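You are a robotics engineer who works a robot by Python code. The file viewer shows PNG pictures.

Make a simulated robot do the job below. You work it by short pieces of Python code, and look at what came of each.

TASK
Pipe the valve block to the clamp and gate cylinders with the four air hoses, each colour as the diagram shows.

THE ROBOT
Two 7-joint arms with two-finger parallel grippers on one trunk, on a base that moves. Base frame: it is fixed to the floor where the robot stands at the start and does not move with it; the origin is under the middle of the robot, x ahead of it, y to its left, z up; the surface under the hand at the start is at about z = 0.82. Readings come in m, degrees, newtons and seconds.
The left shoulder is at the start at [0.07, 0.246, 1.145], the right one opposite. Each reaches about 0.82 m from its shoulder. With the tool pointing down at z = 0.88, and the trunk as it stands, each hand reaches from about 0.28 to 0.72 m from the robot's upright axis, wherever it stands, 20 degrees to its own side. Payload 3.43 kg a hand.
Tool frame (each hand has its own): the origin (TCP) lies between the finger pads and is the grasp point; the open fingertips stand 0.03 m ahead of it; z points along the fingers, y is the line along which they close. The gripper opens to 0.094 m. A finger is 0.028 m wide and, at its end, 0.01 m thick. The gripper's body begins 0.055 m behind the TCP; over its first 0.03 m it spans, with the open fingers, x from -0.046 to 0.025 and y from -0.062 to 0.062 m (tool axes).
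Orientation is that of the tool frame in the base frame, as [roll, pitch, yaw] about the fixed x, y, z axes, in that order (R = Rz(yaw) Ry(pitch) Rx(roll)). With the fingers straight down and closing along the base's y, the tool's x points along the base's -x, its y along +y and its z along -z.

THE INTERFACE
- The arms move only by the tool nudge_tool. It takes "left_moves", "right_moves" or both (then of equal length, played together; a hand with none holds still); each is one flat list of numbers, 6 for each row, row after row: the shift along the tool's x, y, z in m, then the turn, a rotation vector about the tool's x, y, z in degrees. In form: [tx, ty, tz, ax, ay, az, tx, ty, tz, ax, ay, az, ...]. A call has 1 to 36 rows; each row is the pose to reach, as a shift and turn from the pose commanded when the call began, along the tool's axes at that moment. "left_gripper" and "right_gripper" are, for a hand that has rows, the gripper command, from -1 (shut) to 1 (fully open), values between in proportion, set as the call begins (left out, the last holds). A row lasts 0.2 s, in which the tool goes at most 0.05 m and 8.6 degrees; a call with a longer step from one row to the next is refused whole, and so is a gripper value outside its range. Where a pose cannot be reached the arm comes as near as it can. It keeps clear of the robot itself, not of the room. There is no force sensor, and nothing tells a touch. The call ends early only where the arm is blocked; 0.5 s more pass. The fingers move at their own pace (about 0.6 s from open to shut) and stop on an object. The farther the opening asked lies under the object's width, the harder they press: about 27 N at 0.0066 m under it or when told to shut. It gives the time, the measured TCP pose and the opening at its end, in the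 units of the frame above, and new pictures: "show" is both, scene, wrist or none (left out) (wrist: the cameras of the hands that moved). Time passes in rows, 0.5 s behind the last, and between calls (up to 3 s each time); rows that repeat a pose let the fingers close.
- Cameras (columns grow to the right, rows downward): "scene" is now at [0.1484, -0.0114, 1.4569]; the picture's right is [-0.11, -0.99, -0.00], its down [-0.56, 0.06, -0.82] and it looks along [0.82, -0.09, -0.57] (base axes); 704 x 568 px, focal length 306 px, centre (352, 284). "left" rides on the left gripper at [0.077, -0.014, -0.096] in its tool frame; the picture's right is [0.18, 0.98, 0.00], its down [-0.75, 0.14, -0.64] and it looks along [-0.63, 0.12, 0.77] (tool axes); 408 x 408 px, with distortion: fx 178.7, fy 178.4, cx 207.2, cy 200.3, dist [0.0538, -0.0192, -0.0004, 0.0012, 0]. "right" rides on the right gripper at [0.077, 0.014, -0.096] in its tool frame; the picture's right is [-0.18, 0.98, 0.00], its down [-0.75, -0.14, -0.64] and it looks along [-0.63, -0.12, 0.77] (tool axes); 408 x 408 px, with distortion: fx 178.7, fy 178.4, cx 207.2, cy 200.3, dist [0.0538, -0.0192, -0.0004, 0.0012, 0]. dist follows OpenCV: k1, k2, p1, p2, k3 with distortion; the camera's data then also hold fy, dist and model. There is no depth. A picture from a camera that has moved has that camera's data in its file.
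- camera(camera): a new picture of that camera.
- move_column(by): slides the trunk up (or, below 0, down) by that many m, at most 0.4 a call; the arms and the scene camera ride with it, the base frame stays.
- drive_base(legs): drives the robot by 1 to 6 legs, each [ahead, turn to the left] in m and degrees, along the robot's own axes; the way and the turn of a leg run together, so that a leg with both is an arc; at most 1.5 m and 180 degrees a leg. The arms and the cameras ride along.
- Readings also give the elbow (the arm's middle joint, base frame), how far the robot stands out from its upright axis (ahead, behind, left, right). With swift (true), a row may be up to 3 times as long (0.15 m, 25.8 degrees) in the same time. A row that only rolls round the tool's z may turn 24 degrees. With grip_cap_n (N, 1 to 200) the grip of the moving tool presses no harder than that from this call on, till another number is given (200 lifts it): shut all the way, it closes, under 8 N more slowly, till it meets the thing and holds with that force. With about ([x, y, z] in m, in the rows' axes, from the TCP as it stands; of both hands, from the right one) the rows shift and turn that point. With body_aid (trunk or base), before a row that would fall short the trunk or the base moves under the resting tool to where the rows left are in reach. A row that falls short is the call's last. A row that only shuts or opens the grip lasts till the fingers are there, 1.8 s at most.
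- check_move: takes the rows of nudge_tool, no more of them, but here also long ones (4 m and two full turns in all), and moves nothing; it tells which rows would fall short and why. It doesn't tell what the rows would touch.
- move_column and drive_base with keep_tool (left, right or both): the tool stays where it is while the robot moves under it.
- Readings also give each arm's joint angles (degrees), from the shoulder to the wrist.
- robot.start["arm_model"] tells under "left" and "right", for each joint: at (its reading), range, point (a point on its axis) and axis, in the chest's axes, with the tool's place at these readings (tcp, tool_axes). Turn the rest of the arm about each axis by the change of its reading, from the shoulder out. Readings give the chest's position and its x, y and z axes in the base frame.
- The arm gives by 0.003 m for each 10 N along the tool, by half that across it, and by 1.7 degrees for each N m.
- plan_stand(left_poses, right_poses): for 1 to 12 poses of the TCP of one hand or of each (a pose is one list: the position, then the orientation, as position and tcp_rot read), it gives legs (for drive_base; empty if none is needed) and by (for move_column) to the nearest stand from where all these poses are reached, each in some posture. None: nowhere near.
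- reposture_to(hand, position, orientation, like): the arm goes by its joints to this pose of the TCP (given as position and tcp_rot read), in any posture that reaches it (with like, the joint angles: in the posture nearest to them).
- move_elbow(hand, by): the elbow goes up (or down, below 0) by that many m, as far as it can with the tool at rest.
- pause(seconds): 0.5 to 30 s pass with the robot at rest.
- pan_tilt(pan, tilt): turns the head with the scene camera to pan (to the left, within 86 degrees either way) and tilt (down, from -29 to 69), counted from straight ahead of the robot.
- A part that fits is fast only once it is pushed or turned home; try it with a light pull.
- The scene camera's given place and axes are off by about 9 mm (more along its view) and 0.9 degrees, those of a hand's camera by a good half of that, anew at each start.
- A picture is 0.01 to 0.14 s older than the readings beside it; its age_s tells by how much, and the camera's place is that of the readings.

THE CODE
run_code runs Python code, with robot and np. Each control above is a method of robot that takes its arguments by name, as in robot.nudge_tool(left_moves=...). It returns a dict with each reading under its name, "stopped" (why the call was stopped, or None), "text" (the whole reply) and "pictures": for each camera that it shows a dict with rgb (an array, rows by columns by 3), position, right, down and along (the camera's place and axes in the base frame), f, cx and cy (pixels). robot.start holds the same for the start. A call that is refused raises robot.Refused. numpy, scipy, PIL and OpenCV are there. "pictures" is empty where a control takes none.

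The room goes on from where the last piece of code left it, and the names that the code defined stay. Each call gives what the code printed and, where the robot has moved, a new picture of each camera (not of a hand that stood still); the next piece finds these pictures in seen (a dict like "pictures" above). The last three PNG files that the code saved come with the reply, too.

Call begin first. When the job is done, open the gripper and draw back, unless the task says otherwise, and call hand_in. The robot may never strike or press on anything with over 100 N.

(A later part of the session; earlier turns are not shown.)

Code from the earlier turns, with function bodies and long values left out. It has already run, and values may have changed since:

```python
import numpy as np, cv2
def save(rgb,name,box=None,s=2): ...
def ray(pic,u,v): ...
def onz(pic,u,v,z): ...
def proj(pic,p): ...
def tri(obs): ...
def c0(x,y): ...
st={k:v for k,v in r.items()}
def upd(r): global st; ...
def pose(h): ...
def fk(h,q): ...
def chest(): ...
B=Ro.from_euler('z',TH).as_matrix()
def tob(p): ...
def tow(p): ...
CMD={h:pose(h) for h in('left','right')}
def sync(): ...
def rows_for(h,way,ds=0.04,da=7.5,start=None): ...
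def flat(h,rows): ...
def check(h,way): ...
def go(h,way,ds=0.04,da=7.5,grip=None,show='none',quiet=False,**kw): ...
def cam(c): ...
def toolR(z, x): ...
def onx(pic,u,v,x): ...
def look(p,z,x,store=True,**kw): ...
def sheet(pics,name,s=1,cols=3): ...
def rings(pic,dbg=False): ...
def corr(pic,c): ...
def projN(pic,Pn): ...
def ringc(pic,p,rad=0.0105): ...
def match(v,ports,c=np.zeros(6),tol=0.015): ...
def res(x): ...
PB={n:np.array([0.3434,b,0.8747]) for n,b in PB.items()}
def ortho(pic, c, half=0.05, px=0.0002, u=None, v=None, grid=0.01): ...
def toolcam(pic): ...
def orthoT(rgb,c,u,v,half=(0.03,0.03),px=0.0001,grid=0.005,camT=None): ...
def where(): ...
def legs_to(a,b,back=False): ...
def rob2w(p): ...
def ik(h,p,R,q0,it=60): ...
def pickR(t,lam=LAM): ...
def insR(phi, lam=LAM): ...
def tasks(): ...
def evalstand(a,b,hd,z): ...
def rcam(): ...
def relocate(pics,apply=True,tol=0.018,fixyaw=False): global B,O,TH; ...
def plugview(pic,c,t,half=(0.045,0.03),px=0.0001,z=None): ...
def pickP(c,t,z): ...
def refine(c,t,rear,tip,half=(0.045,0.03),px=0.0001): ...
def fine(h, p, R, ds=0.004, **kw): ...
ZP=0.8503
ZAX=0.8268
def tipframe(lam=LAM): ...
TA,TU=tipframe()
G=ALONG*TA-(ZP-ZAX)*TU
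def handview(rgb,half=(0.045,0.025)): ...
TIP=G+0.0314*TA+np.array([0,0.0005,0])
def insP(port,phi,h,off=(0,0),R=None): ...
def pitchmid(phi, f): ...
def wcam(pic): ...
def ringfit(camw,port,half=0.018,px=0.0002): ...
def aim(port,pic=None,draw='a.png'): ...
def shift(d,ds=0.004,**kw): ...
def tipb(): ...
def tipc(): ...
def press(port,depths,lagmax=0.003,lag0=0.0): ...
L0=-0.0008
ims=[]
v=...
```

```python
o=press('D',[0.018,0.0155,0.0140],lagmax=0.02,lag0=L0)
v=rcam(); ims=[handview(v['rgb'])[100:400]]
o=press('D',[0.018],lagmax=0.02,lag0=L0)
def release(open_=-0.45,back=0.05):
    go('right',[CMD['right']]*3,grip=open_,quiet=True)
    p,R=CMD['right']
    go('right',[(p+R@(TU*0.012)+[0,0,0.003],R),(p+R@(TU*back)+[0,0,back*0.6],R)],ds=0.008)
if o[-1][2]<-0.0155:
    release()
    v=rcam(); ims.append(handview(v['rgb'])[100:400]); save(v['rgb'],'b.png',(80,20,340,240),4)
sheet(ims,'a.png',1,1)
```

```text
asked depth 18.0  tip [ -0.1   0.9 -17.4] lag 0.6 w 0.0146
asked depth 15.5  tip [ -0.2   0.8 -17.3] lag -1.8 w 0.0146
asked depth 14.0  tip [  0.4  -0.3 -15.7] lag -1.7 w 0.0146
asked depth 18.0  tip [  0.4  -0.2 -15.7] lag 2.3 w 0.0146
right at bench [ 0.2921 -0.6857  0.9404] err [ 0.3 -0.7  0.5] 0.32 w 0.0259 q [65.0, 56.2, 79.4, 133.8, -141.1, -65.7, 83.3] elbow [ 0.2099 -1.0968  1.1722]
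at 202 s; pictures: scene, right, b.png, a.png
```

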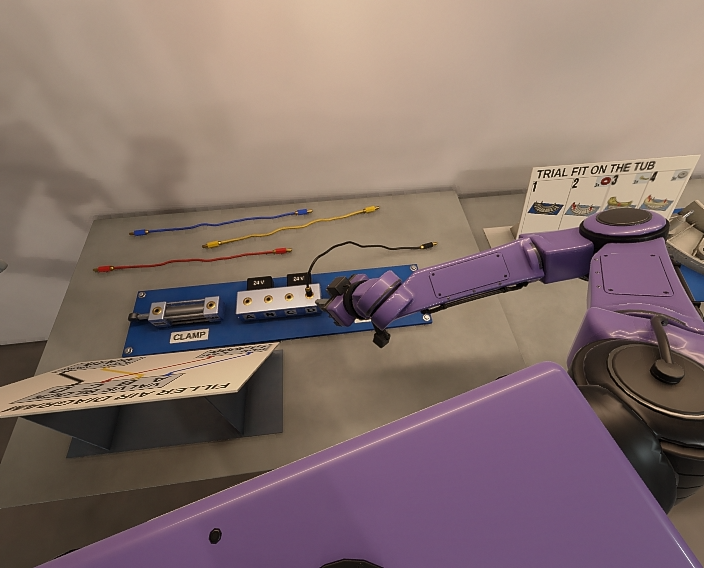

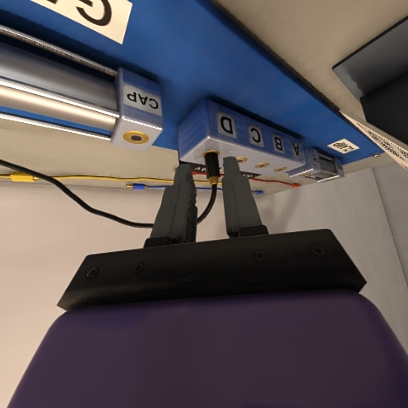

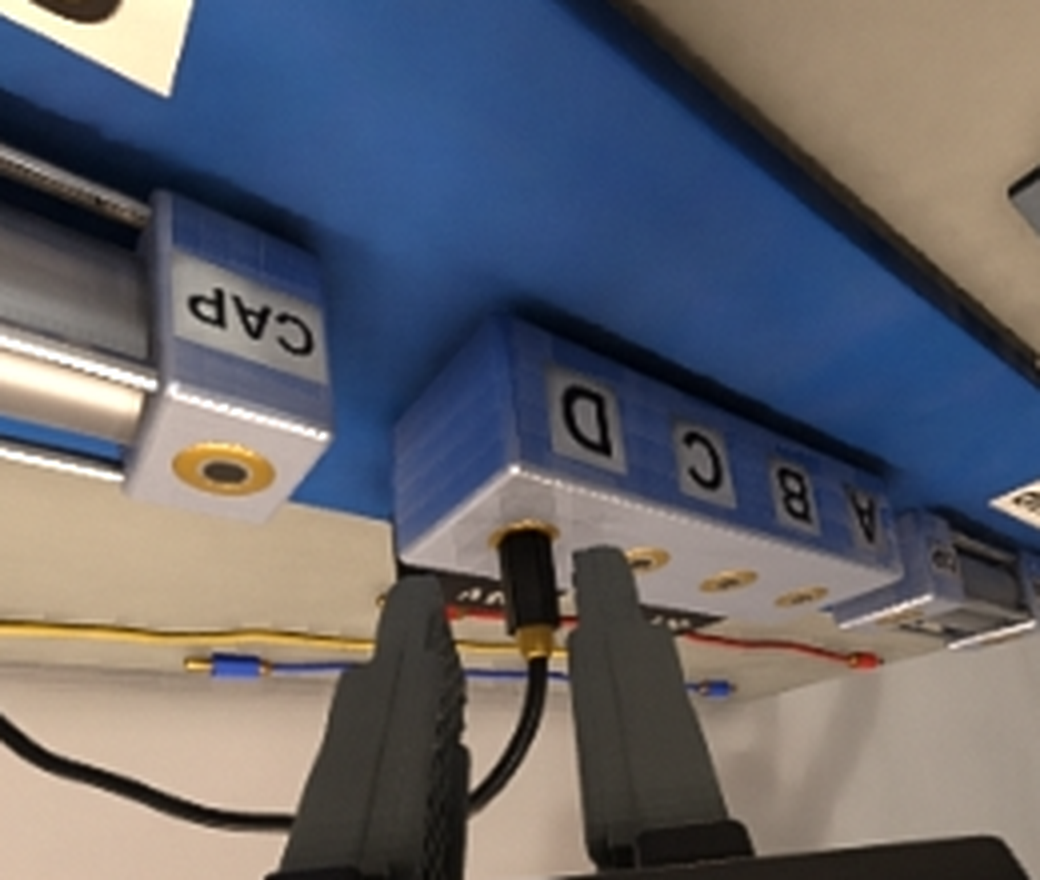

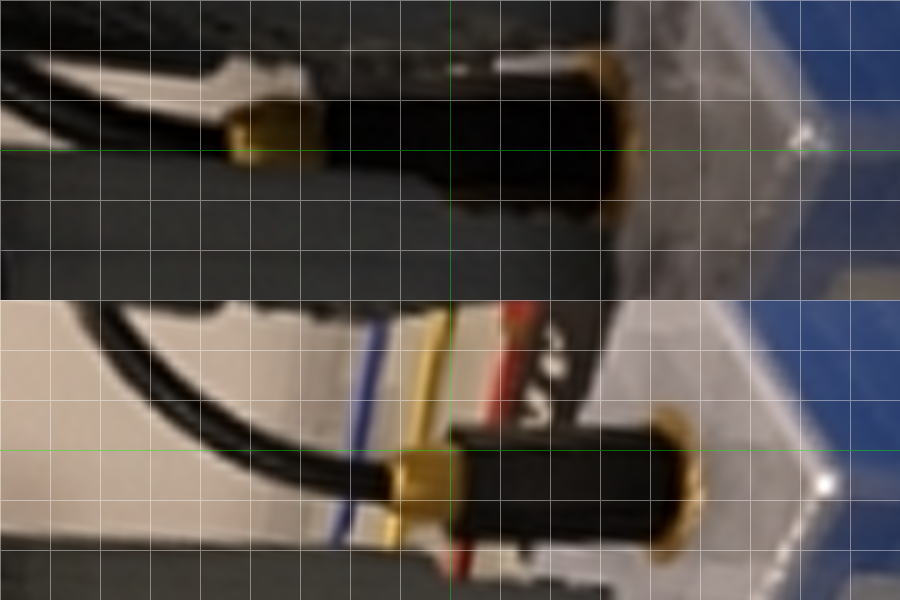

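```python
S6=seen['scene']
print(tob(onz(S6,427,245,ZAX)),tob(onz(S6,437,243.5,ZAX)))
save(S6['rgb'],'b.png',(290,200,480,320),6)
t=[0.1,-1]; c=[0.485,-0.975]
w=[(tow([0.30,-0.72,1.04]),insR(-135)),(tow([0.36,-0.80,1.08]),pitchmid(-115,0.55)),(tow([0.46,-0.93,1.0]),pitchmid(-85,0.1))]
tx=check('right',w+[(pickP(c,t,0.85),pickR(t))]); print(tx)
if 'every row' in tx:
    r=go('right',w,ds=0.03,da=6,grip=-0.1)
    v=rcam(); save(plugview(v,c,t,(0.09,0.06),0.0002),'a.png',None,1)
```

```text
[ 0.5002 -0.9677  0.8268] [ 0.5019 -0.9975  0.8268]
right hand would fall short: row 1 (row 1: joint 4 at its end (1 is at the shoulder); short by 0.008 m and 0.0 degrees; another posture of the arm reaches the last pose; with body_aid the robot looks for a place from which the rows are in reach)
at 202 s; pictures: scene, b.png
```

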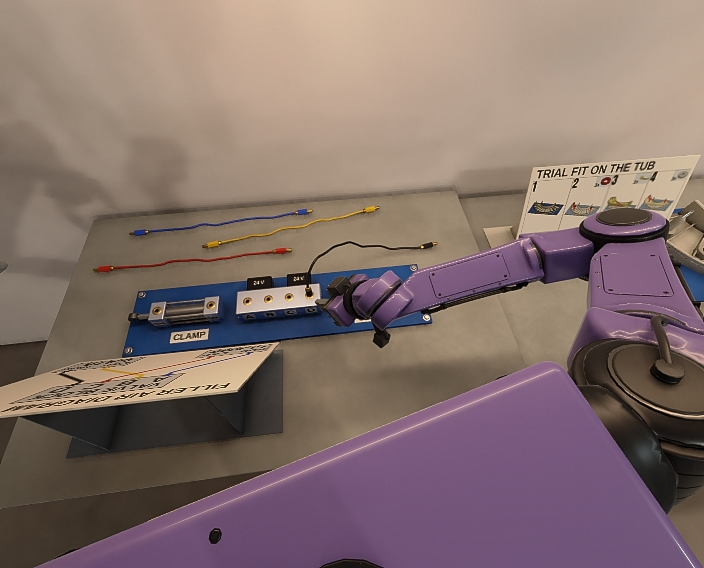

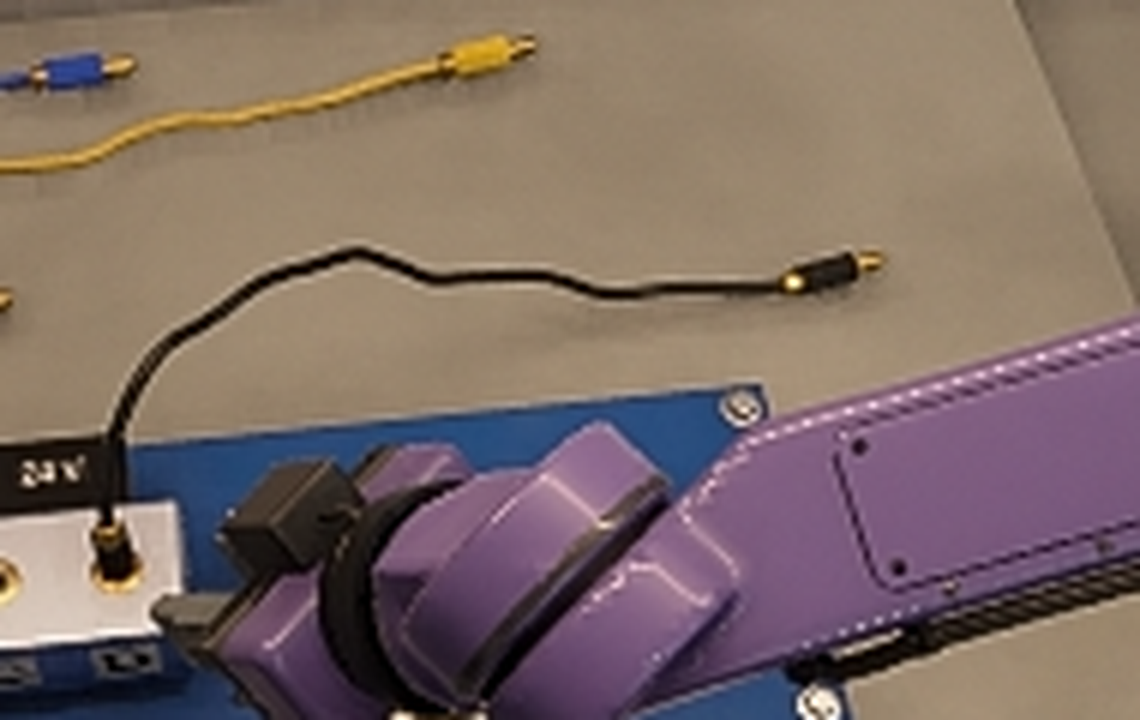

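```python
t=[0.1,-1]; c=[0.488,-0.968]
w=[(tow([0.30,-0.70,1.0]),pitchmid(-135,0.72)),(tow([0.36,-0.78,1.07]),pitchmid(-115,0.5)),(tow([0.47,-0.93,0.99]),pitchmid(-85,0.1))]
tx=check('right',w+[(pickP(c,t,0.85),pickR(t))]); print(tx)
if 'every row' in tx:
    r=go('right',w,ds=0.03,da=6,grip=-0.1)
    v=rcam(); save(plugview(v,c,t,(0.09,0.06),0.0002),'a.png',None,1)
```

```text
every row is in reach
right at bench [ 0.4692 -0.9309  0.9892] err [-0.8 -0.9 -0.8] 0.21 w 0.0426 q [83.9, 47.0, 77.5, 88.5, -70.2, -133.2, 10.0] elbow [ 0.2549 -1.0519  1.2336]
at 206 s; pictures: scene, right, a.png
```

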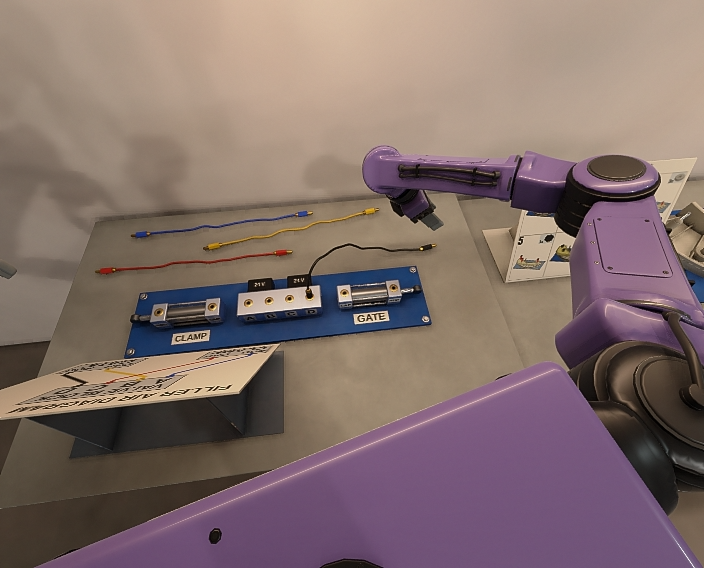

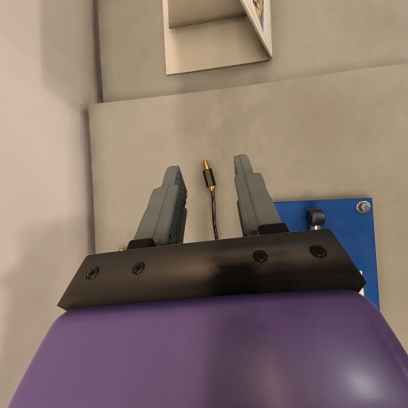

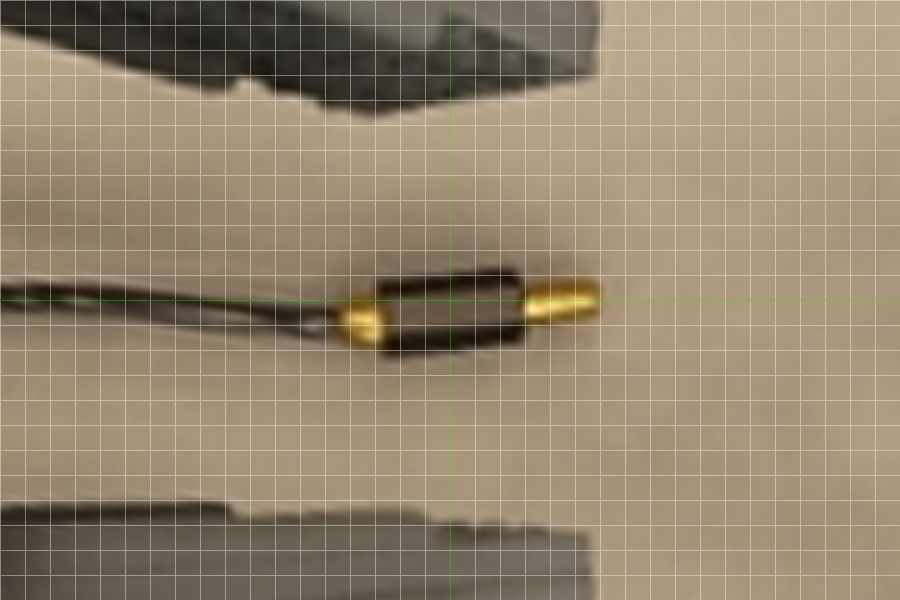

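```python
c,t=refine(c,t,(381,320),(601,298),(0.09,0.06),0.0002); print(c,t)
def plugview(pic,c,t,half=(0.045,0.03),px=0.0001,z=None):
    t=np.array([t[0],t[1],0.]);t/=np.linalg.norm(t); n=np.cross([0,0,1],t)
    return ortho(wcam(pic),[c[0],c[1],ZAX if z is None else z],half,px,u=t,v=n,grid=0.005)
r=go('right',[(pickP(c,t,0.93)+B@np.array([0.10,0.01,0]),pickR(t))],ds=0.03)
va=rcam()
r=go('right',[(pickP(c,t,0.90),pickR(t))],ds=0.03)
vb=rcam(); sheet([plugview(va,c,t),plugview(vb,c,t)],'a.png',1,1); print(tob(wcam(va)['position']))
```

```text
len 0.0442
[ 0.4853 -0.968 ] [ 0.198  -0.9802]
right at bench [ 0.5822 -0.9381  0.9299] err [ 1.  -0.7 -0.1] 0.2 w 0.0426 q [74.7, 22.5, 76.6, 41.5, -95.2, -109.6, -23.7] elbow [ 0.28   -0.9348  1.1816]
right at bench [ 0.4818 -0.948   0.9004] err [ 0.6 -0.5  0.4] 0.16 w 0.0426 q [73.2, 40.2, 74.2, 77.6, -90.5, -122.1, 1.2] elbow [ 0.2608 -1.0233  1.1861]
[ 0.5636 -0.9161  1.054 ]
at 209 s; pictures: scene, right, left, a.png
```

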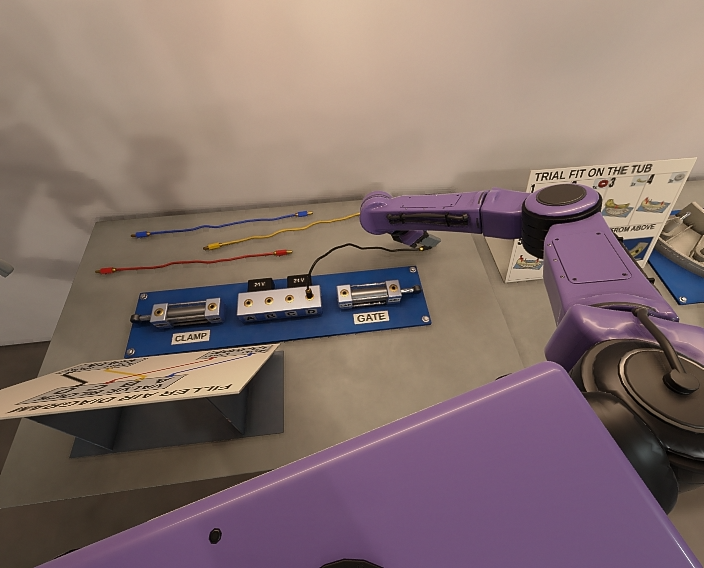

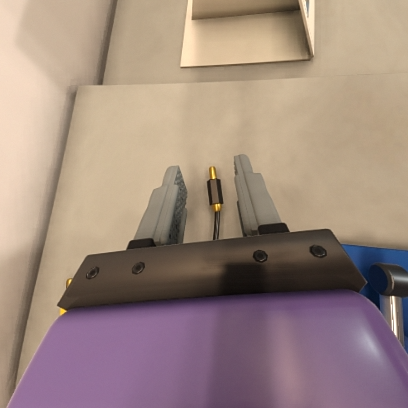

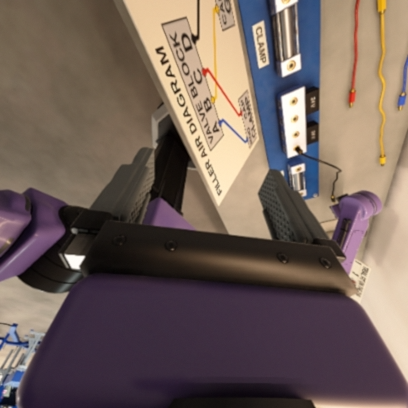

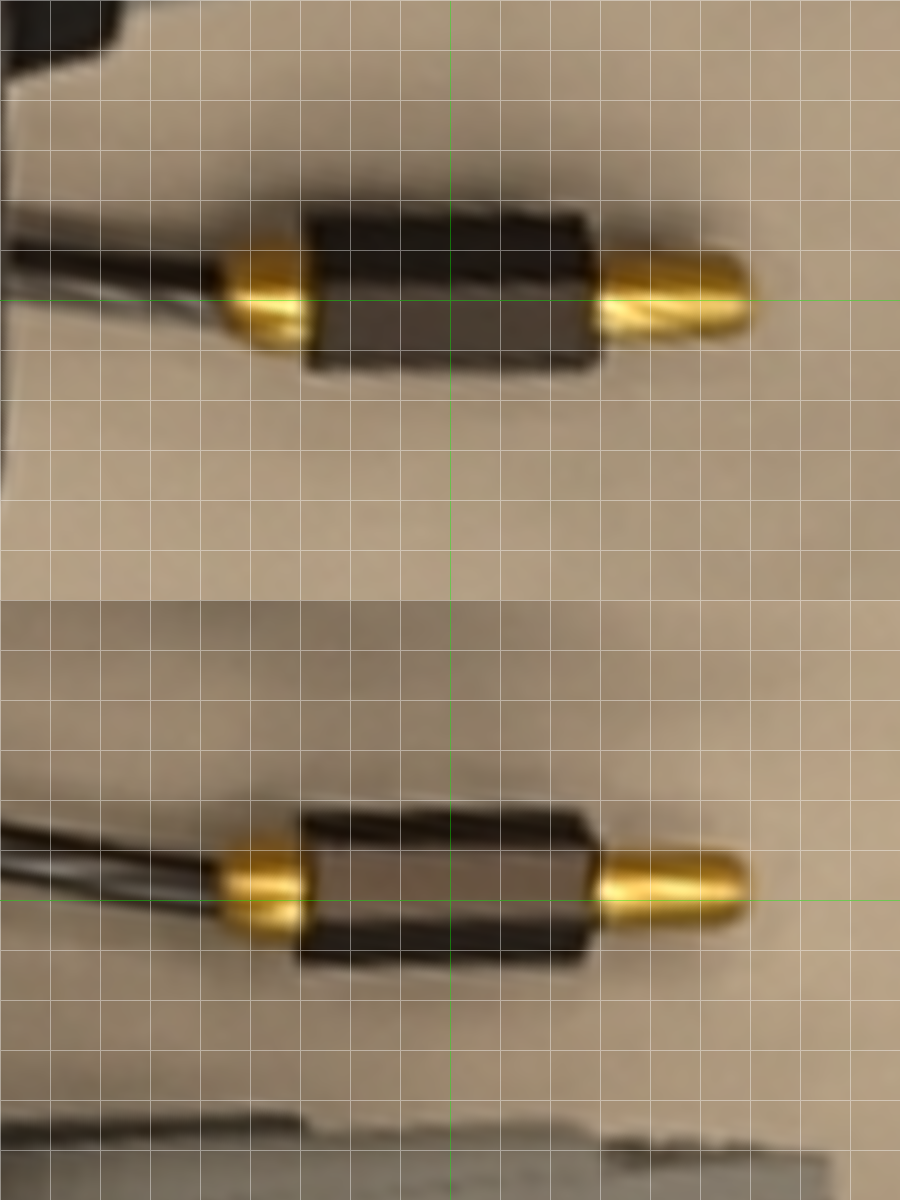

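```python
def descend(c,t):
    go('right',[(pickP(c,t,0.87),pickR(t)),(pickP(c,t,0.856),pickR(t))],ds=0.008)
    v=rcam(); save(np.vstack([plugview(v,c,t),handview(v['rgb'])]),'a.png',None,1); return v
def grab(c,t,dz=0.0):
    go('right',[(pickP(c,t,ZP+dz),pickR(t))],ds=0.003)
    go('right',[CMD['right']]*3,grip=-0.55,quiet=True)
    v0=rcam()
    go('right',[CMD['right']]*4,grip=-1)
    go('right',[(pickP(c,t,0.875),pickR(t))],ds=0.008)
    v2=rcam(); sheet([handview(v['rgb']) for v in(v0,v2)],'b.png',1,1); return v2
c,t=refine(c,t,(303,287),(755,289))
v=descend(c,t)
```

```text
len 0.0452
right at bench [ 0.483  -0.9478  0.8556] err [ 0.6 -1.2 -0.4] 0.29 w 0.0426 q [68.6, 35.7, 73.5, 69.5, -95.4, -115.1, -2.0] elbow [ 0.2604 -1.0049  1.162 ]
at 211 s; pictures: scene, right, a.png
```

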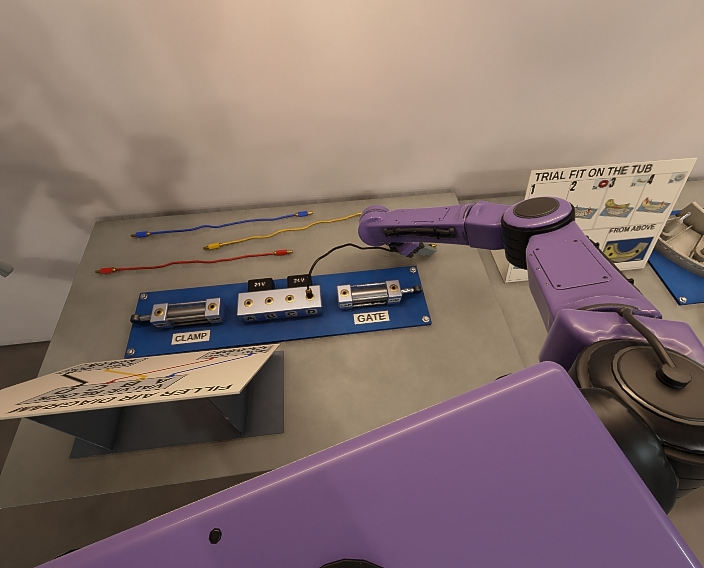

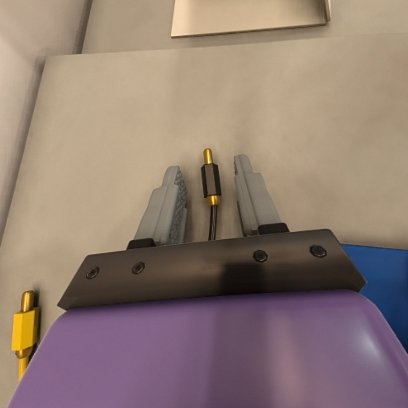

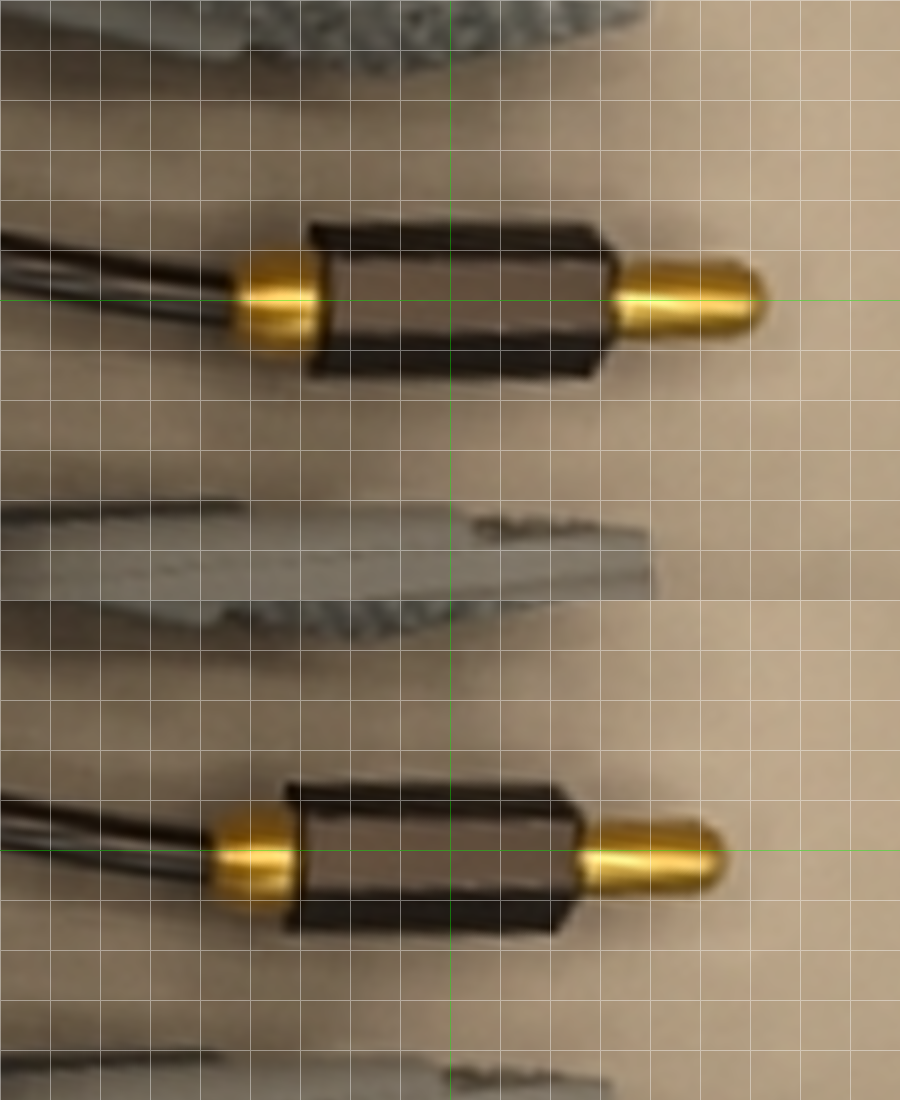

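```python
v=grab(c,t)
phi=-85
w=[(tow([0.46,-0.92,0.93]),pitchmid(-80,0.15)),(tow([0.39,-0.87,0.985]),pitchmid(-83,0.6)),(insP('gR',phi,0.045),insR(phi))]
tx=check('right',w+[(insP('gR',phi,-0.022),insR(phi))]); print(tx)
if 'every row' in tx and 0.013<st['right_gripper_width']<0.016:
    r=go('right',w,ds=0.012,da=4)
    e,v=aim('gR')
```

```text
right at bench [ 0.4829 -0.9478  0.8498] err [ 0.5 -1.3 -0.5] 0.29 w 0.0424 q [68.2, 35.1, 73.2, 68.4, -96.0, -113.9, -2.5] elbow [ 0.2572 -1.005   1.1563]
right at bench [ 0.483  -0.9482  0.8497] err [ 0.7 -1.6 -0.6] 0.35 w 0.0146 q [68.2, 34.9, 73.2, 67.9, -95.6, -114.1, -2.3] elbow [ 0.2584 -0.9994  1.1593]
right at bench [ 0.4834 -0.9494  0.8744] err [ 1.  -2.8 -0.6] 0.35 w 0.0146 q [71.2, 37.4, 72.7, 72.6, -92.6, -117.6, -0.5] elbow [ 0.2587 -1.0124  1.1745]
every row is in reach
right at bench [ 0.3471 -0.8643  0.97  ] err [ 1.1 -2.7 -2.1] 0.2 w 0.0146 q [64.4, 84.5, 92.1, 113.7, -46.0, -58.4, -56.5] elbow [ 0.1163 -1.1845  1.2403]
gR ring-model [ 0.  -0.6  0. ] (own pose [0.4 1.2 0. ] ) q 0.86 tip-ring mm [ 1.1 -2.3 42.8]
at 221 s; pictures: scene, right, b.png, a.png
```

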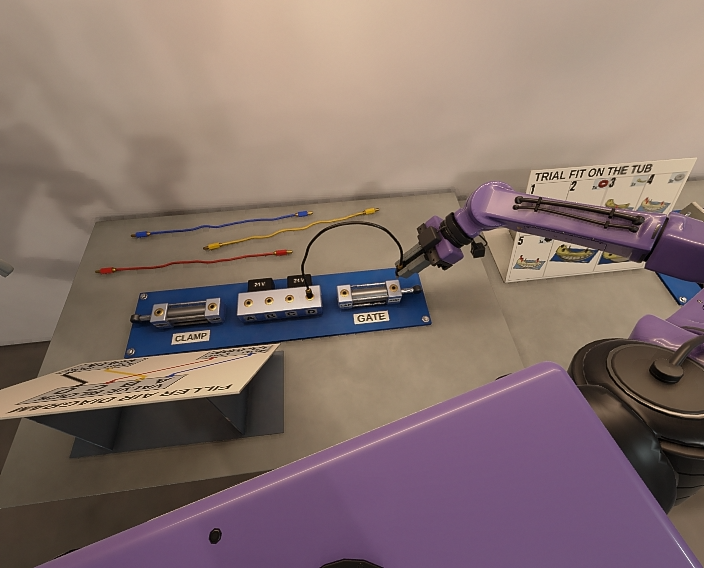

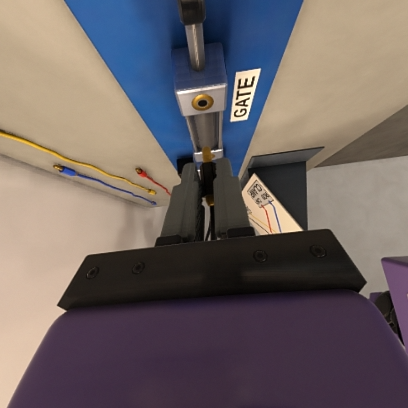

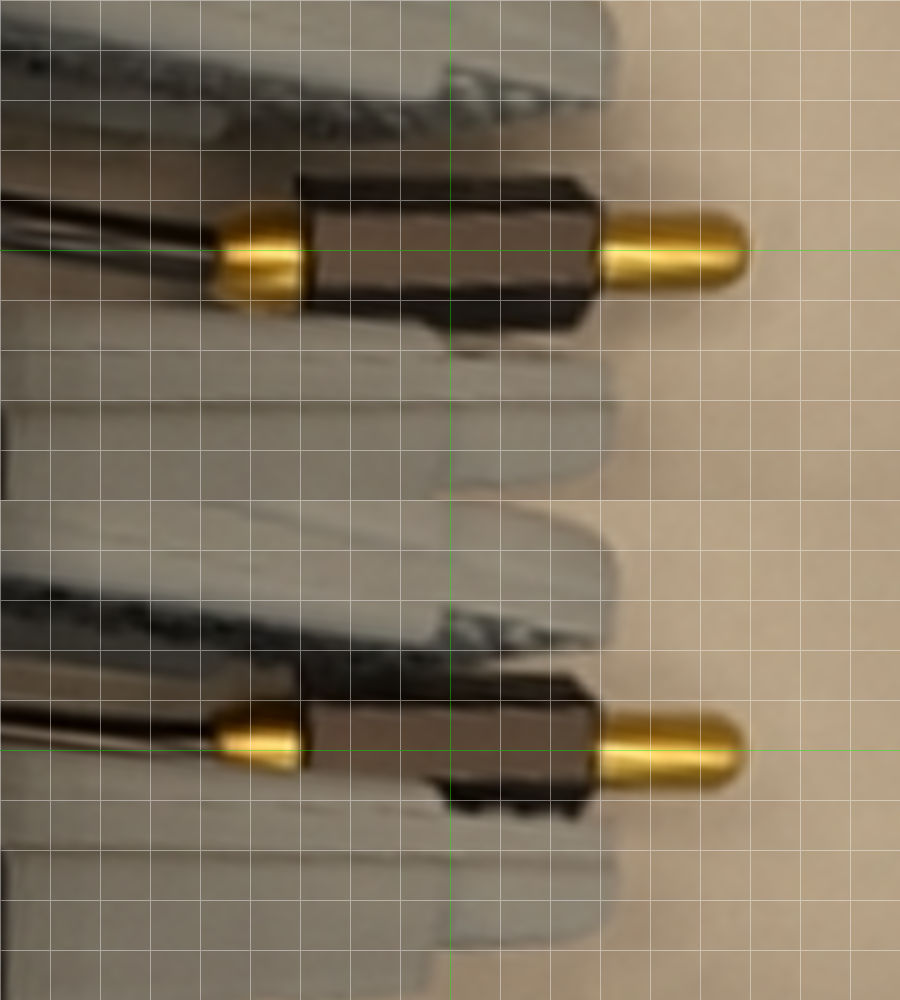

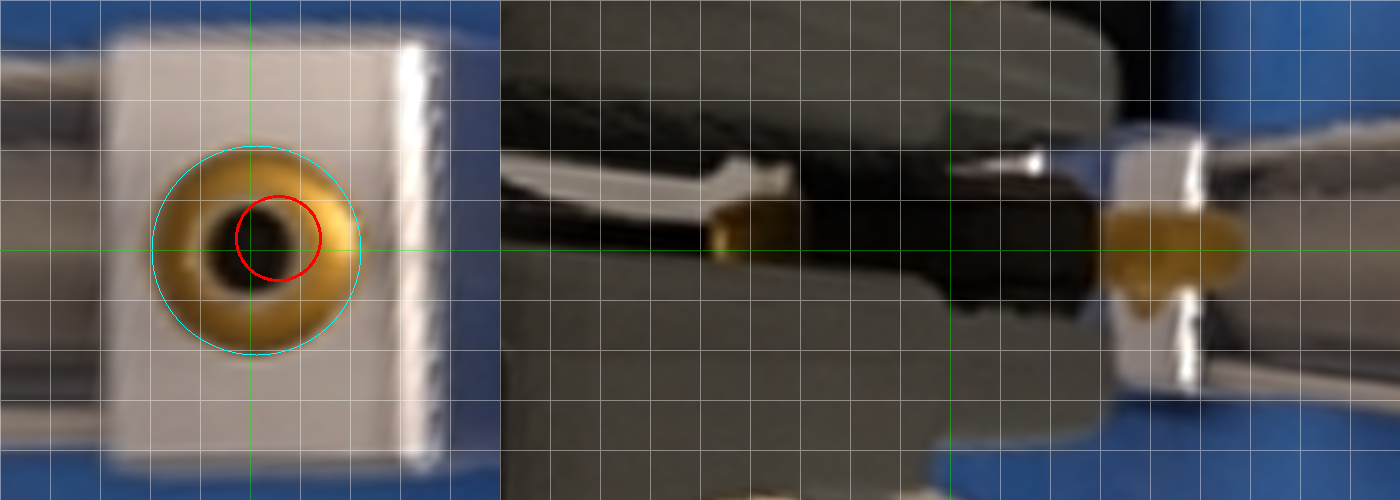

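```python
def settip(xpx,ypx,du=0.0):
    global TIP
    TIP=G+(xpx-450)*0.0001*TA+np.array([0,(ypx-250)*0.0001,0])+du*TU
settip(746,252)
def align(port,h=0.02,n=2):
    for i in range(n):
        e,v=aim(port,draw=None); shift([-e[0],-e[1],h-e[2]],ds=0.008,quiet=True)
    e,v=aim(port); return e
e=align('gR')
L0=tipb()[2]-tipc()[2]; print('L0',L0)
if np.hypot(e[0],e[1])<0.0012:
    o=press('gR',[-0.005,0.0,0.003,0.006,0.009,0.012],lag0=L0)
    v=rcam(); save(handview(v['rgb']),'b.png',None,1)
```

```text
gR ring-model [ 0.  -0.6  0. ] (own pose [0.4 1.2 0. ] ) q 0.85 tip-ring mm [ 1.4 -2.3 44.6]
gR ring-model [-0.2  1.2  0. ] (own pose [-1.8 -0.2  0. ] ) q 0.84 tip-ring mm [ 0.5 -1.5 21.4]
gR ring-model [-0.2  0.8  0. ] (own pose [-1.4  2.   0. ] ) q 0.86 tip-ring mm [-0.6  0.6 19.2]
L0 -0.0016257617190666984
asked depth -5.0  tip [0.8 1.4 5.7] lag 0.7 w 0.0146
asked depth 0.0  tip [-0.2  2.7  2. ] lag 2.0 w 0.0146
asked depth 3.0  tip [-0.7  1.2 -0.1] lag 2.9 w 0.0146
asked depth 6.0  tip [-0.2  0.9 -4.3] lag 1.7 w 0.0146
asked depth 9.0  tip [-1.1 -0.2 -7.5] lag 1.5 w 0.0146
asked depth 12.0  tip [-0.9  0.6 -9.2] lag 2.8 w 0.0146
at 228 s; pictures: scene, right, a.png, b.png
```

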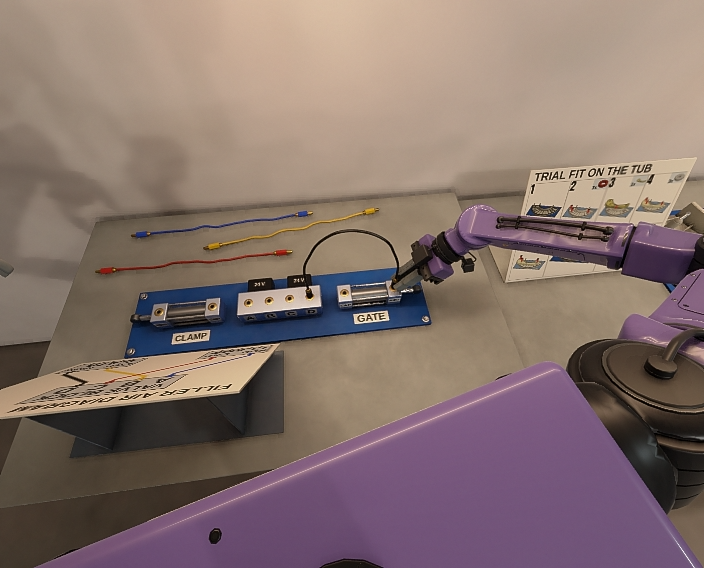

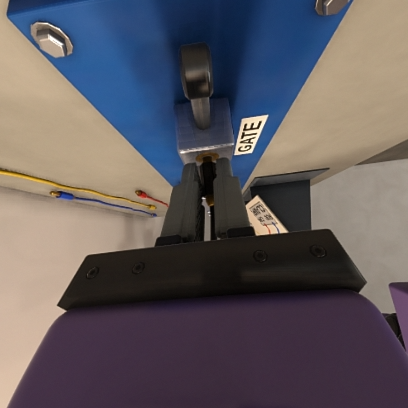

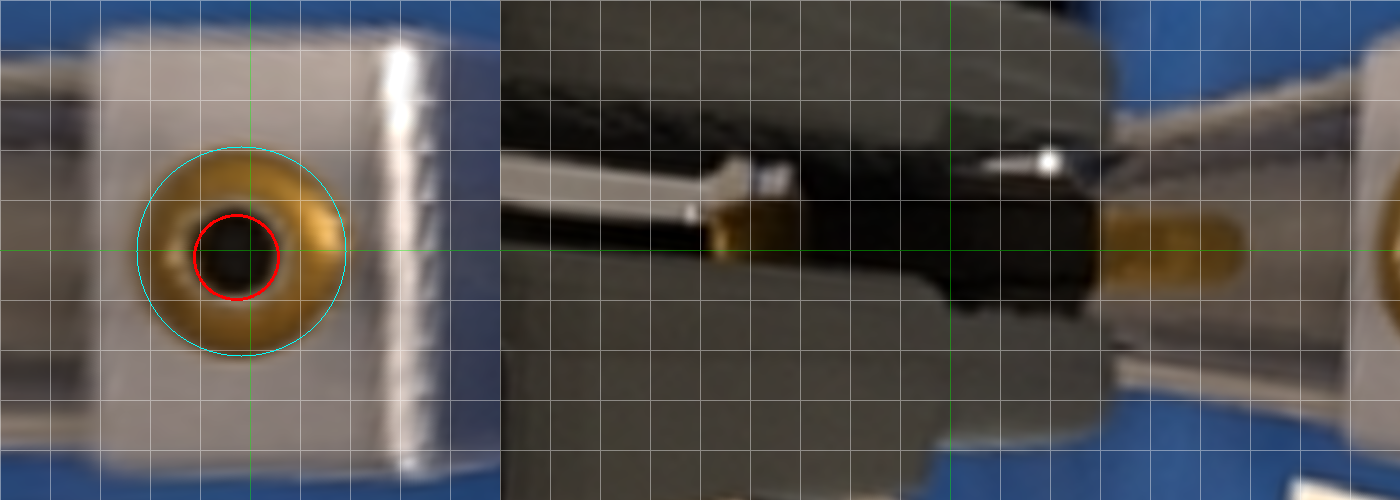

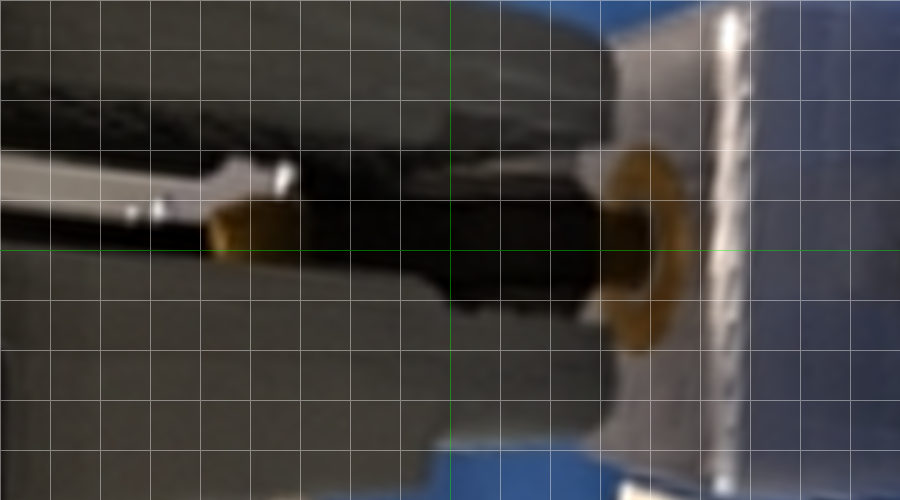

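```python
def seat(port,L0,dmax=0.0265):
    ims=[]; d=0.015; home=False
    while d<=dmax+1e-6:
        o=press(port,[d],lagmax=1,lag0=L0)
        if o[-1][2]<-0.0152:
            ims.append(handview(rcam()['rgb'])[100:400])
            if home: break
            home=True
        d+=0.003 if d<0.017 else 0.0015
    ims=ims[-1:] if ims else [handview(rcam()['rgb'])[100:400]]
    if home:
        press(port,[0.017,0.0135],lagmax=1,lag0=L0); ims.append(handview(rcam()['rgb'])[100:400])
        press(port,[0.0175],lagmax=1,lag0=L0)
    sheet(ims,'a.png',1,1); return home
print(seat('gR',L0+0.001))
```

```text
asked depth 15.0  tip [ -1.3   1.  -10.9] lag 4.1 w 0.0146
asked depth 18.0  tip [ -0.8  -0.1 -12.6] lag 5.4 w 0.0146
asked depth 19.5  tip [ -1.4   0.7 -14.5] lag 5.0 w 0.0146
asked depth 21.0  tip [ -0.9   1.1 -15.9] lag 5.1 w 0.0146
asked depth 22.5  tip [ -0.9   0.9 -16. ] lag 6.5 w 0.0146
asked depth 17.0  tip [ -1.    1.  -15.9] lag 1.1 w 0.0146
asked depth 13.5  tip [ -1.    0.9 -16. ] lag -2.5 w 0.0146
asked depth 17.5  tip [ -1.    0.9 -16. ] lag 1.5 w 0.0146
True
at 233 s; pictures: scene, right, a.png
```

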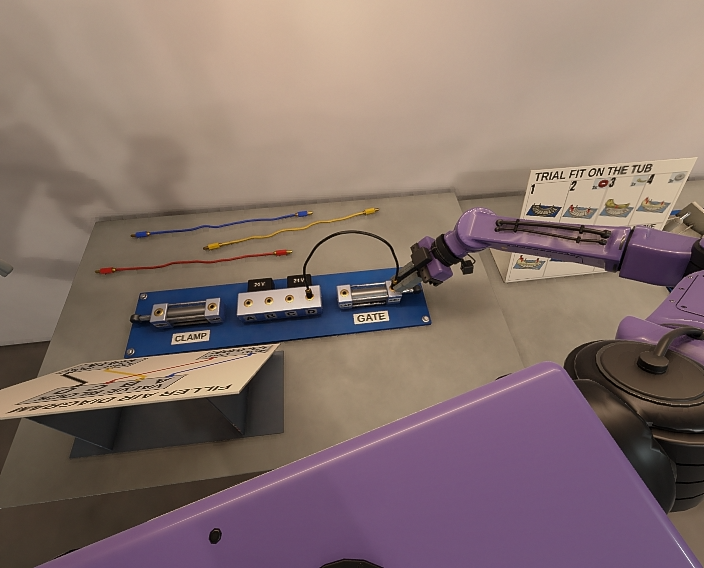

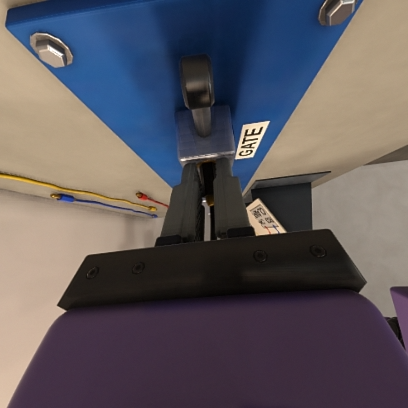

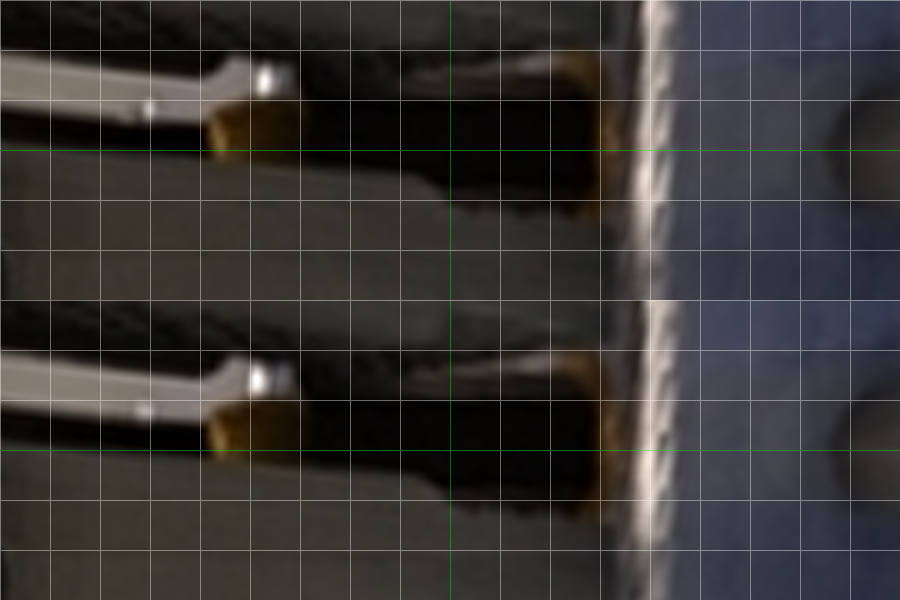

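```python
o=press('gR',[0.022,0.024,0.0255],lagmax=1,lag0=L0+0.001)
ims=[handview(rcam()['rgb'])[100:400]]
o=press('gR',[0.017],lagmax=1,lag0=L0+0.001)
release(back=0.04)
v=rcam(); ims.append(handview(v['rgb'])[100:400]); sheet(ims,'a.png',1,1)
```

```text
asked depth 22.0  tip [ -0.9   1.1 -15.9] lag 6.1 w 0.0146
asked depth 24.0  tip [ -1.    1.1 -15.9] lag 8.1 w 0.0146
asked depth 25.5  tip [ -0.9   1.2 -15.9] lag 9.6 w 0.0146
asked depth 17.0  tip [ -0.9   1.1 -16. ] lag 1.0 w 0.0146
right at bench [ 0.3472 -0.8992  0.9334] err [-0.3 -1.6  0.5] 0.22 w 0.0256 q [58.4, 85.1, 92.3, 107.9, -41.9, -56.7, -68.0] elbow [ 0.1096 -1.1818  1.2342]
at 238 s; pictures: scene, right, a.png
```

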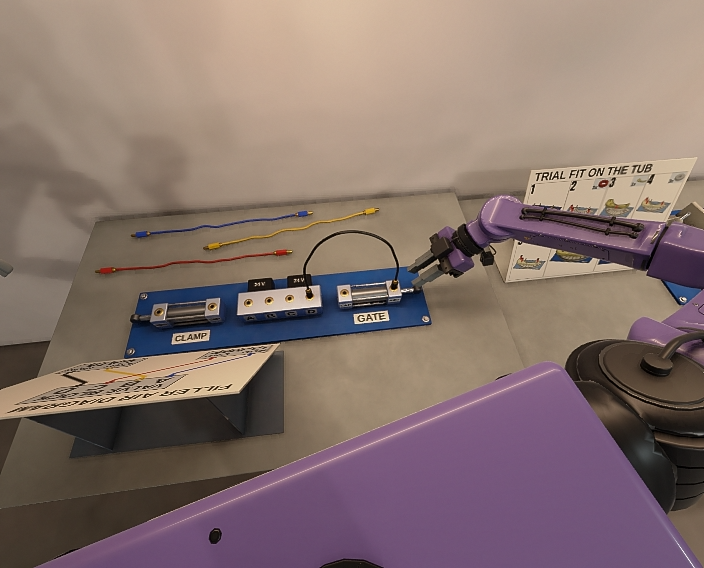

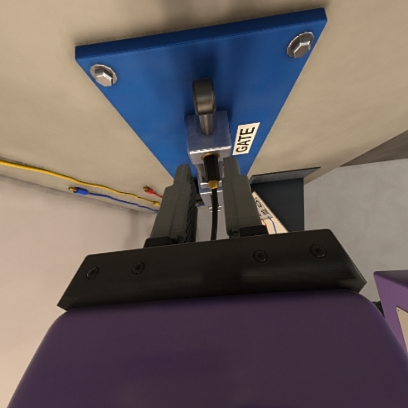

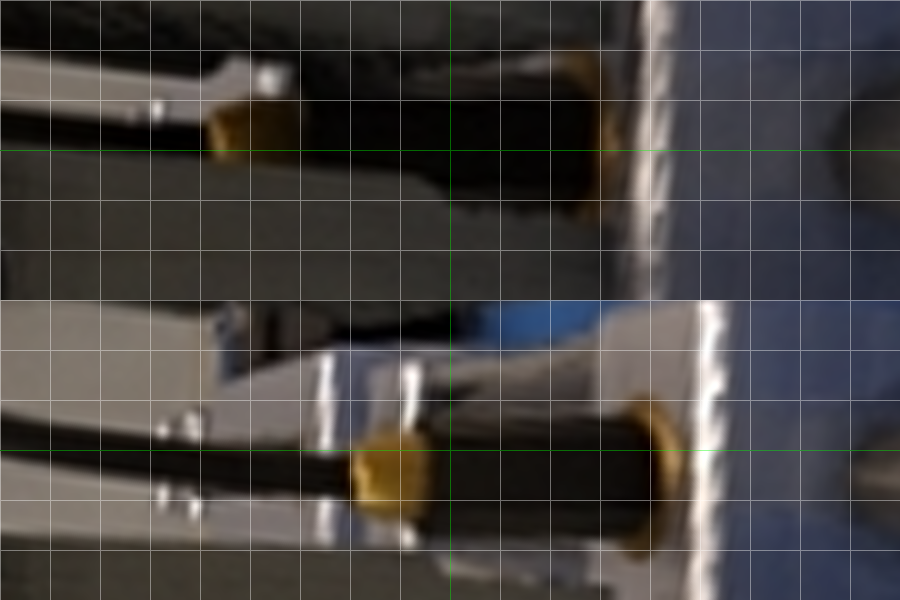

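```python
w=[(tow([0.37,-0.93,1.05]),pitchmid(-85,0.75)),(tow([0.44,-0.93,1.2]),pitchmid(-100,0.5))]
tx=check('right',w); print(tx)
if 'every row' in tx:
    r=go('right',w,ds=0.03,da=6,grip=-0.1)
    up=st['trunk travel left (down, up)'][1]; print(up)
    if up>0.01: upd(robot.move_column(by=float(up-0.004)))
    r=upd(robot.drive_base(legs=[[0,44]])); print(r['stopped'],where()); sync()
    r=upd(robot.pan_tilt(pan=-45,tilt=58)); sync(); print(r['text'])
```

```text
every row is in reach
right at bench [ 0.4422 -0.9317  1.1993] err [ 2.2 -1.7 -0.7] 0.32 w 0.0428 q [97.9, 64.4, 100.4, 96.1, -29.7, -144.8, 22.4] elbow [ 0.1992 -1.1245  1.2911]
-0.003
None (np.float64(-0.12465765004270772), np.float64(-0.6870109171518527), 57.400000000000006)
t: 245.0
left_position: [0.3279, 0.1729, 1.3257]
left_tcp_rot: [179.9, -0.4, 80.8]
left_gripper_width: 0.0937
left_joint angles: [149.4, 67.2, 74.4, 121.9, 7.7, -143.8, -19.2]
left_elbow: [0.0385, 0.2706, 1.3763]
right_position: [0.8293, -0.2189, 1.2006]
right_tcp_rot: [179.8, -5.2, -76.7]
right_gripper_width: 0.0428
right_joint angles: [98.1, 64.4, 100.1, 96.2, -29.8, -144.6, 22.3]
right_elbow: [0.6853, -0.4922, 1.2903]
trunk travel left (down, up): [-0.843, -0.003]
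robot x, y, heading: [0.2143, -0.2168, 36.1]
stands out: [0.554, 0.272, 0.573, 0.563]
chest position: [0.2151, -0.2192, 1.2625]
chest axes: [[0.8081, 0.589, -0.0001], [-0.589, 0.8081, -0.0001], [0.0001, 0.0001, 1.0]]
head pan, tilt: [-45.0, 57.9]
at 245 s; pictures: scene, right, left
```

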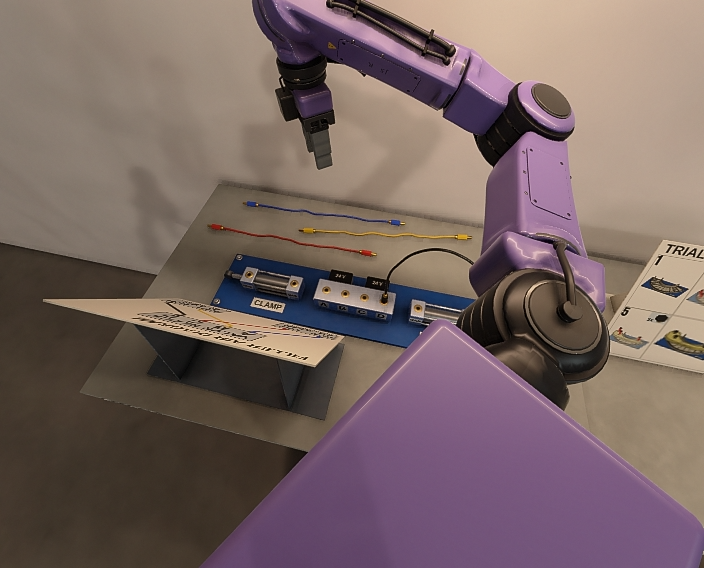

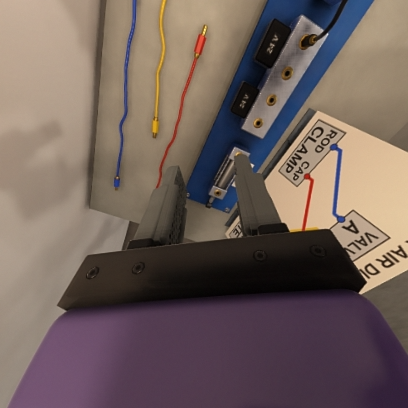

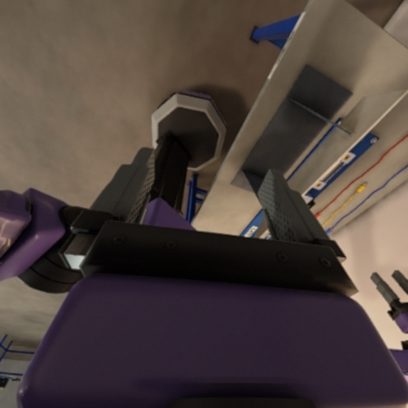

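```python
upd(robot.move_column(by=-0.05)); sync()
ALONG=0.022; G=ALONG*TA-(ZP-ZAX)*TU
c=[0.516,-0.561]; t=[0,-1]
w=[(tow([0.49,-0.53,1.03]),pitchmid(-85,0.25)),(pickP(c,t,0.905),pickR(t))]
tx=check('right',w+[(pickP(c,t,0.85),pickR(t))]); print(tx)
if 'every row' in tx:
    r=go('right',w,ds=0.03,da=6,grip=-0.1)
    v=rcam(); save(plugview(v,c,t),'a.png',None,1); print(st['chest position'])
```

```text
every row is in reach
right at bench [ 0.5156 -0.5389  0.9053] err [-0.4  0.1  0.3] 0.27 w 0.0428 q [82.3, 43.2, 66.8, 59.2, -37.7, -143.8, 39.6] elbow [ 0.3916 -0.6689  1.1765]
[0.2153, -0.2201, 1.2193]
at 250 s; pictures: scene, right, left, a.png
```

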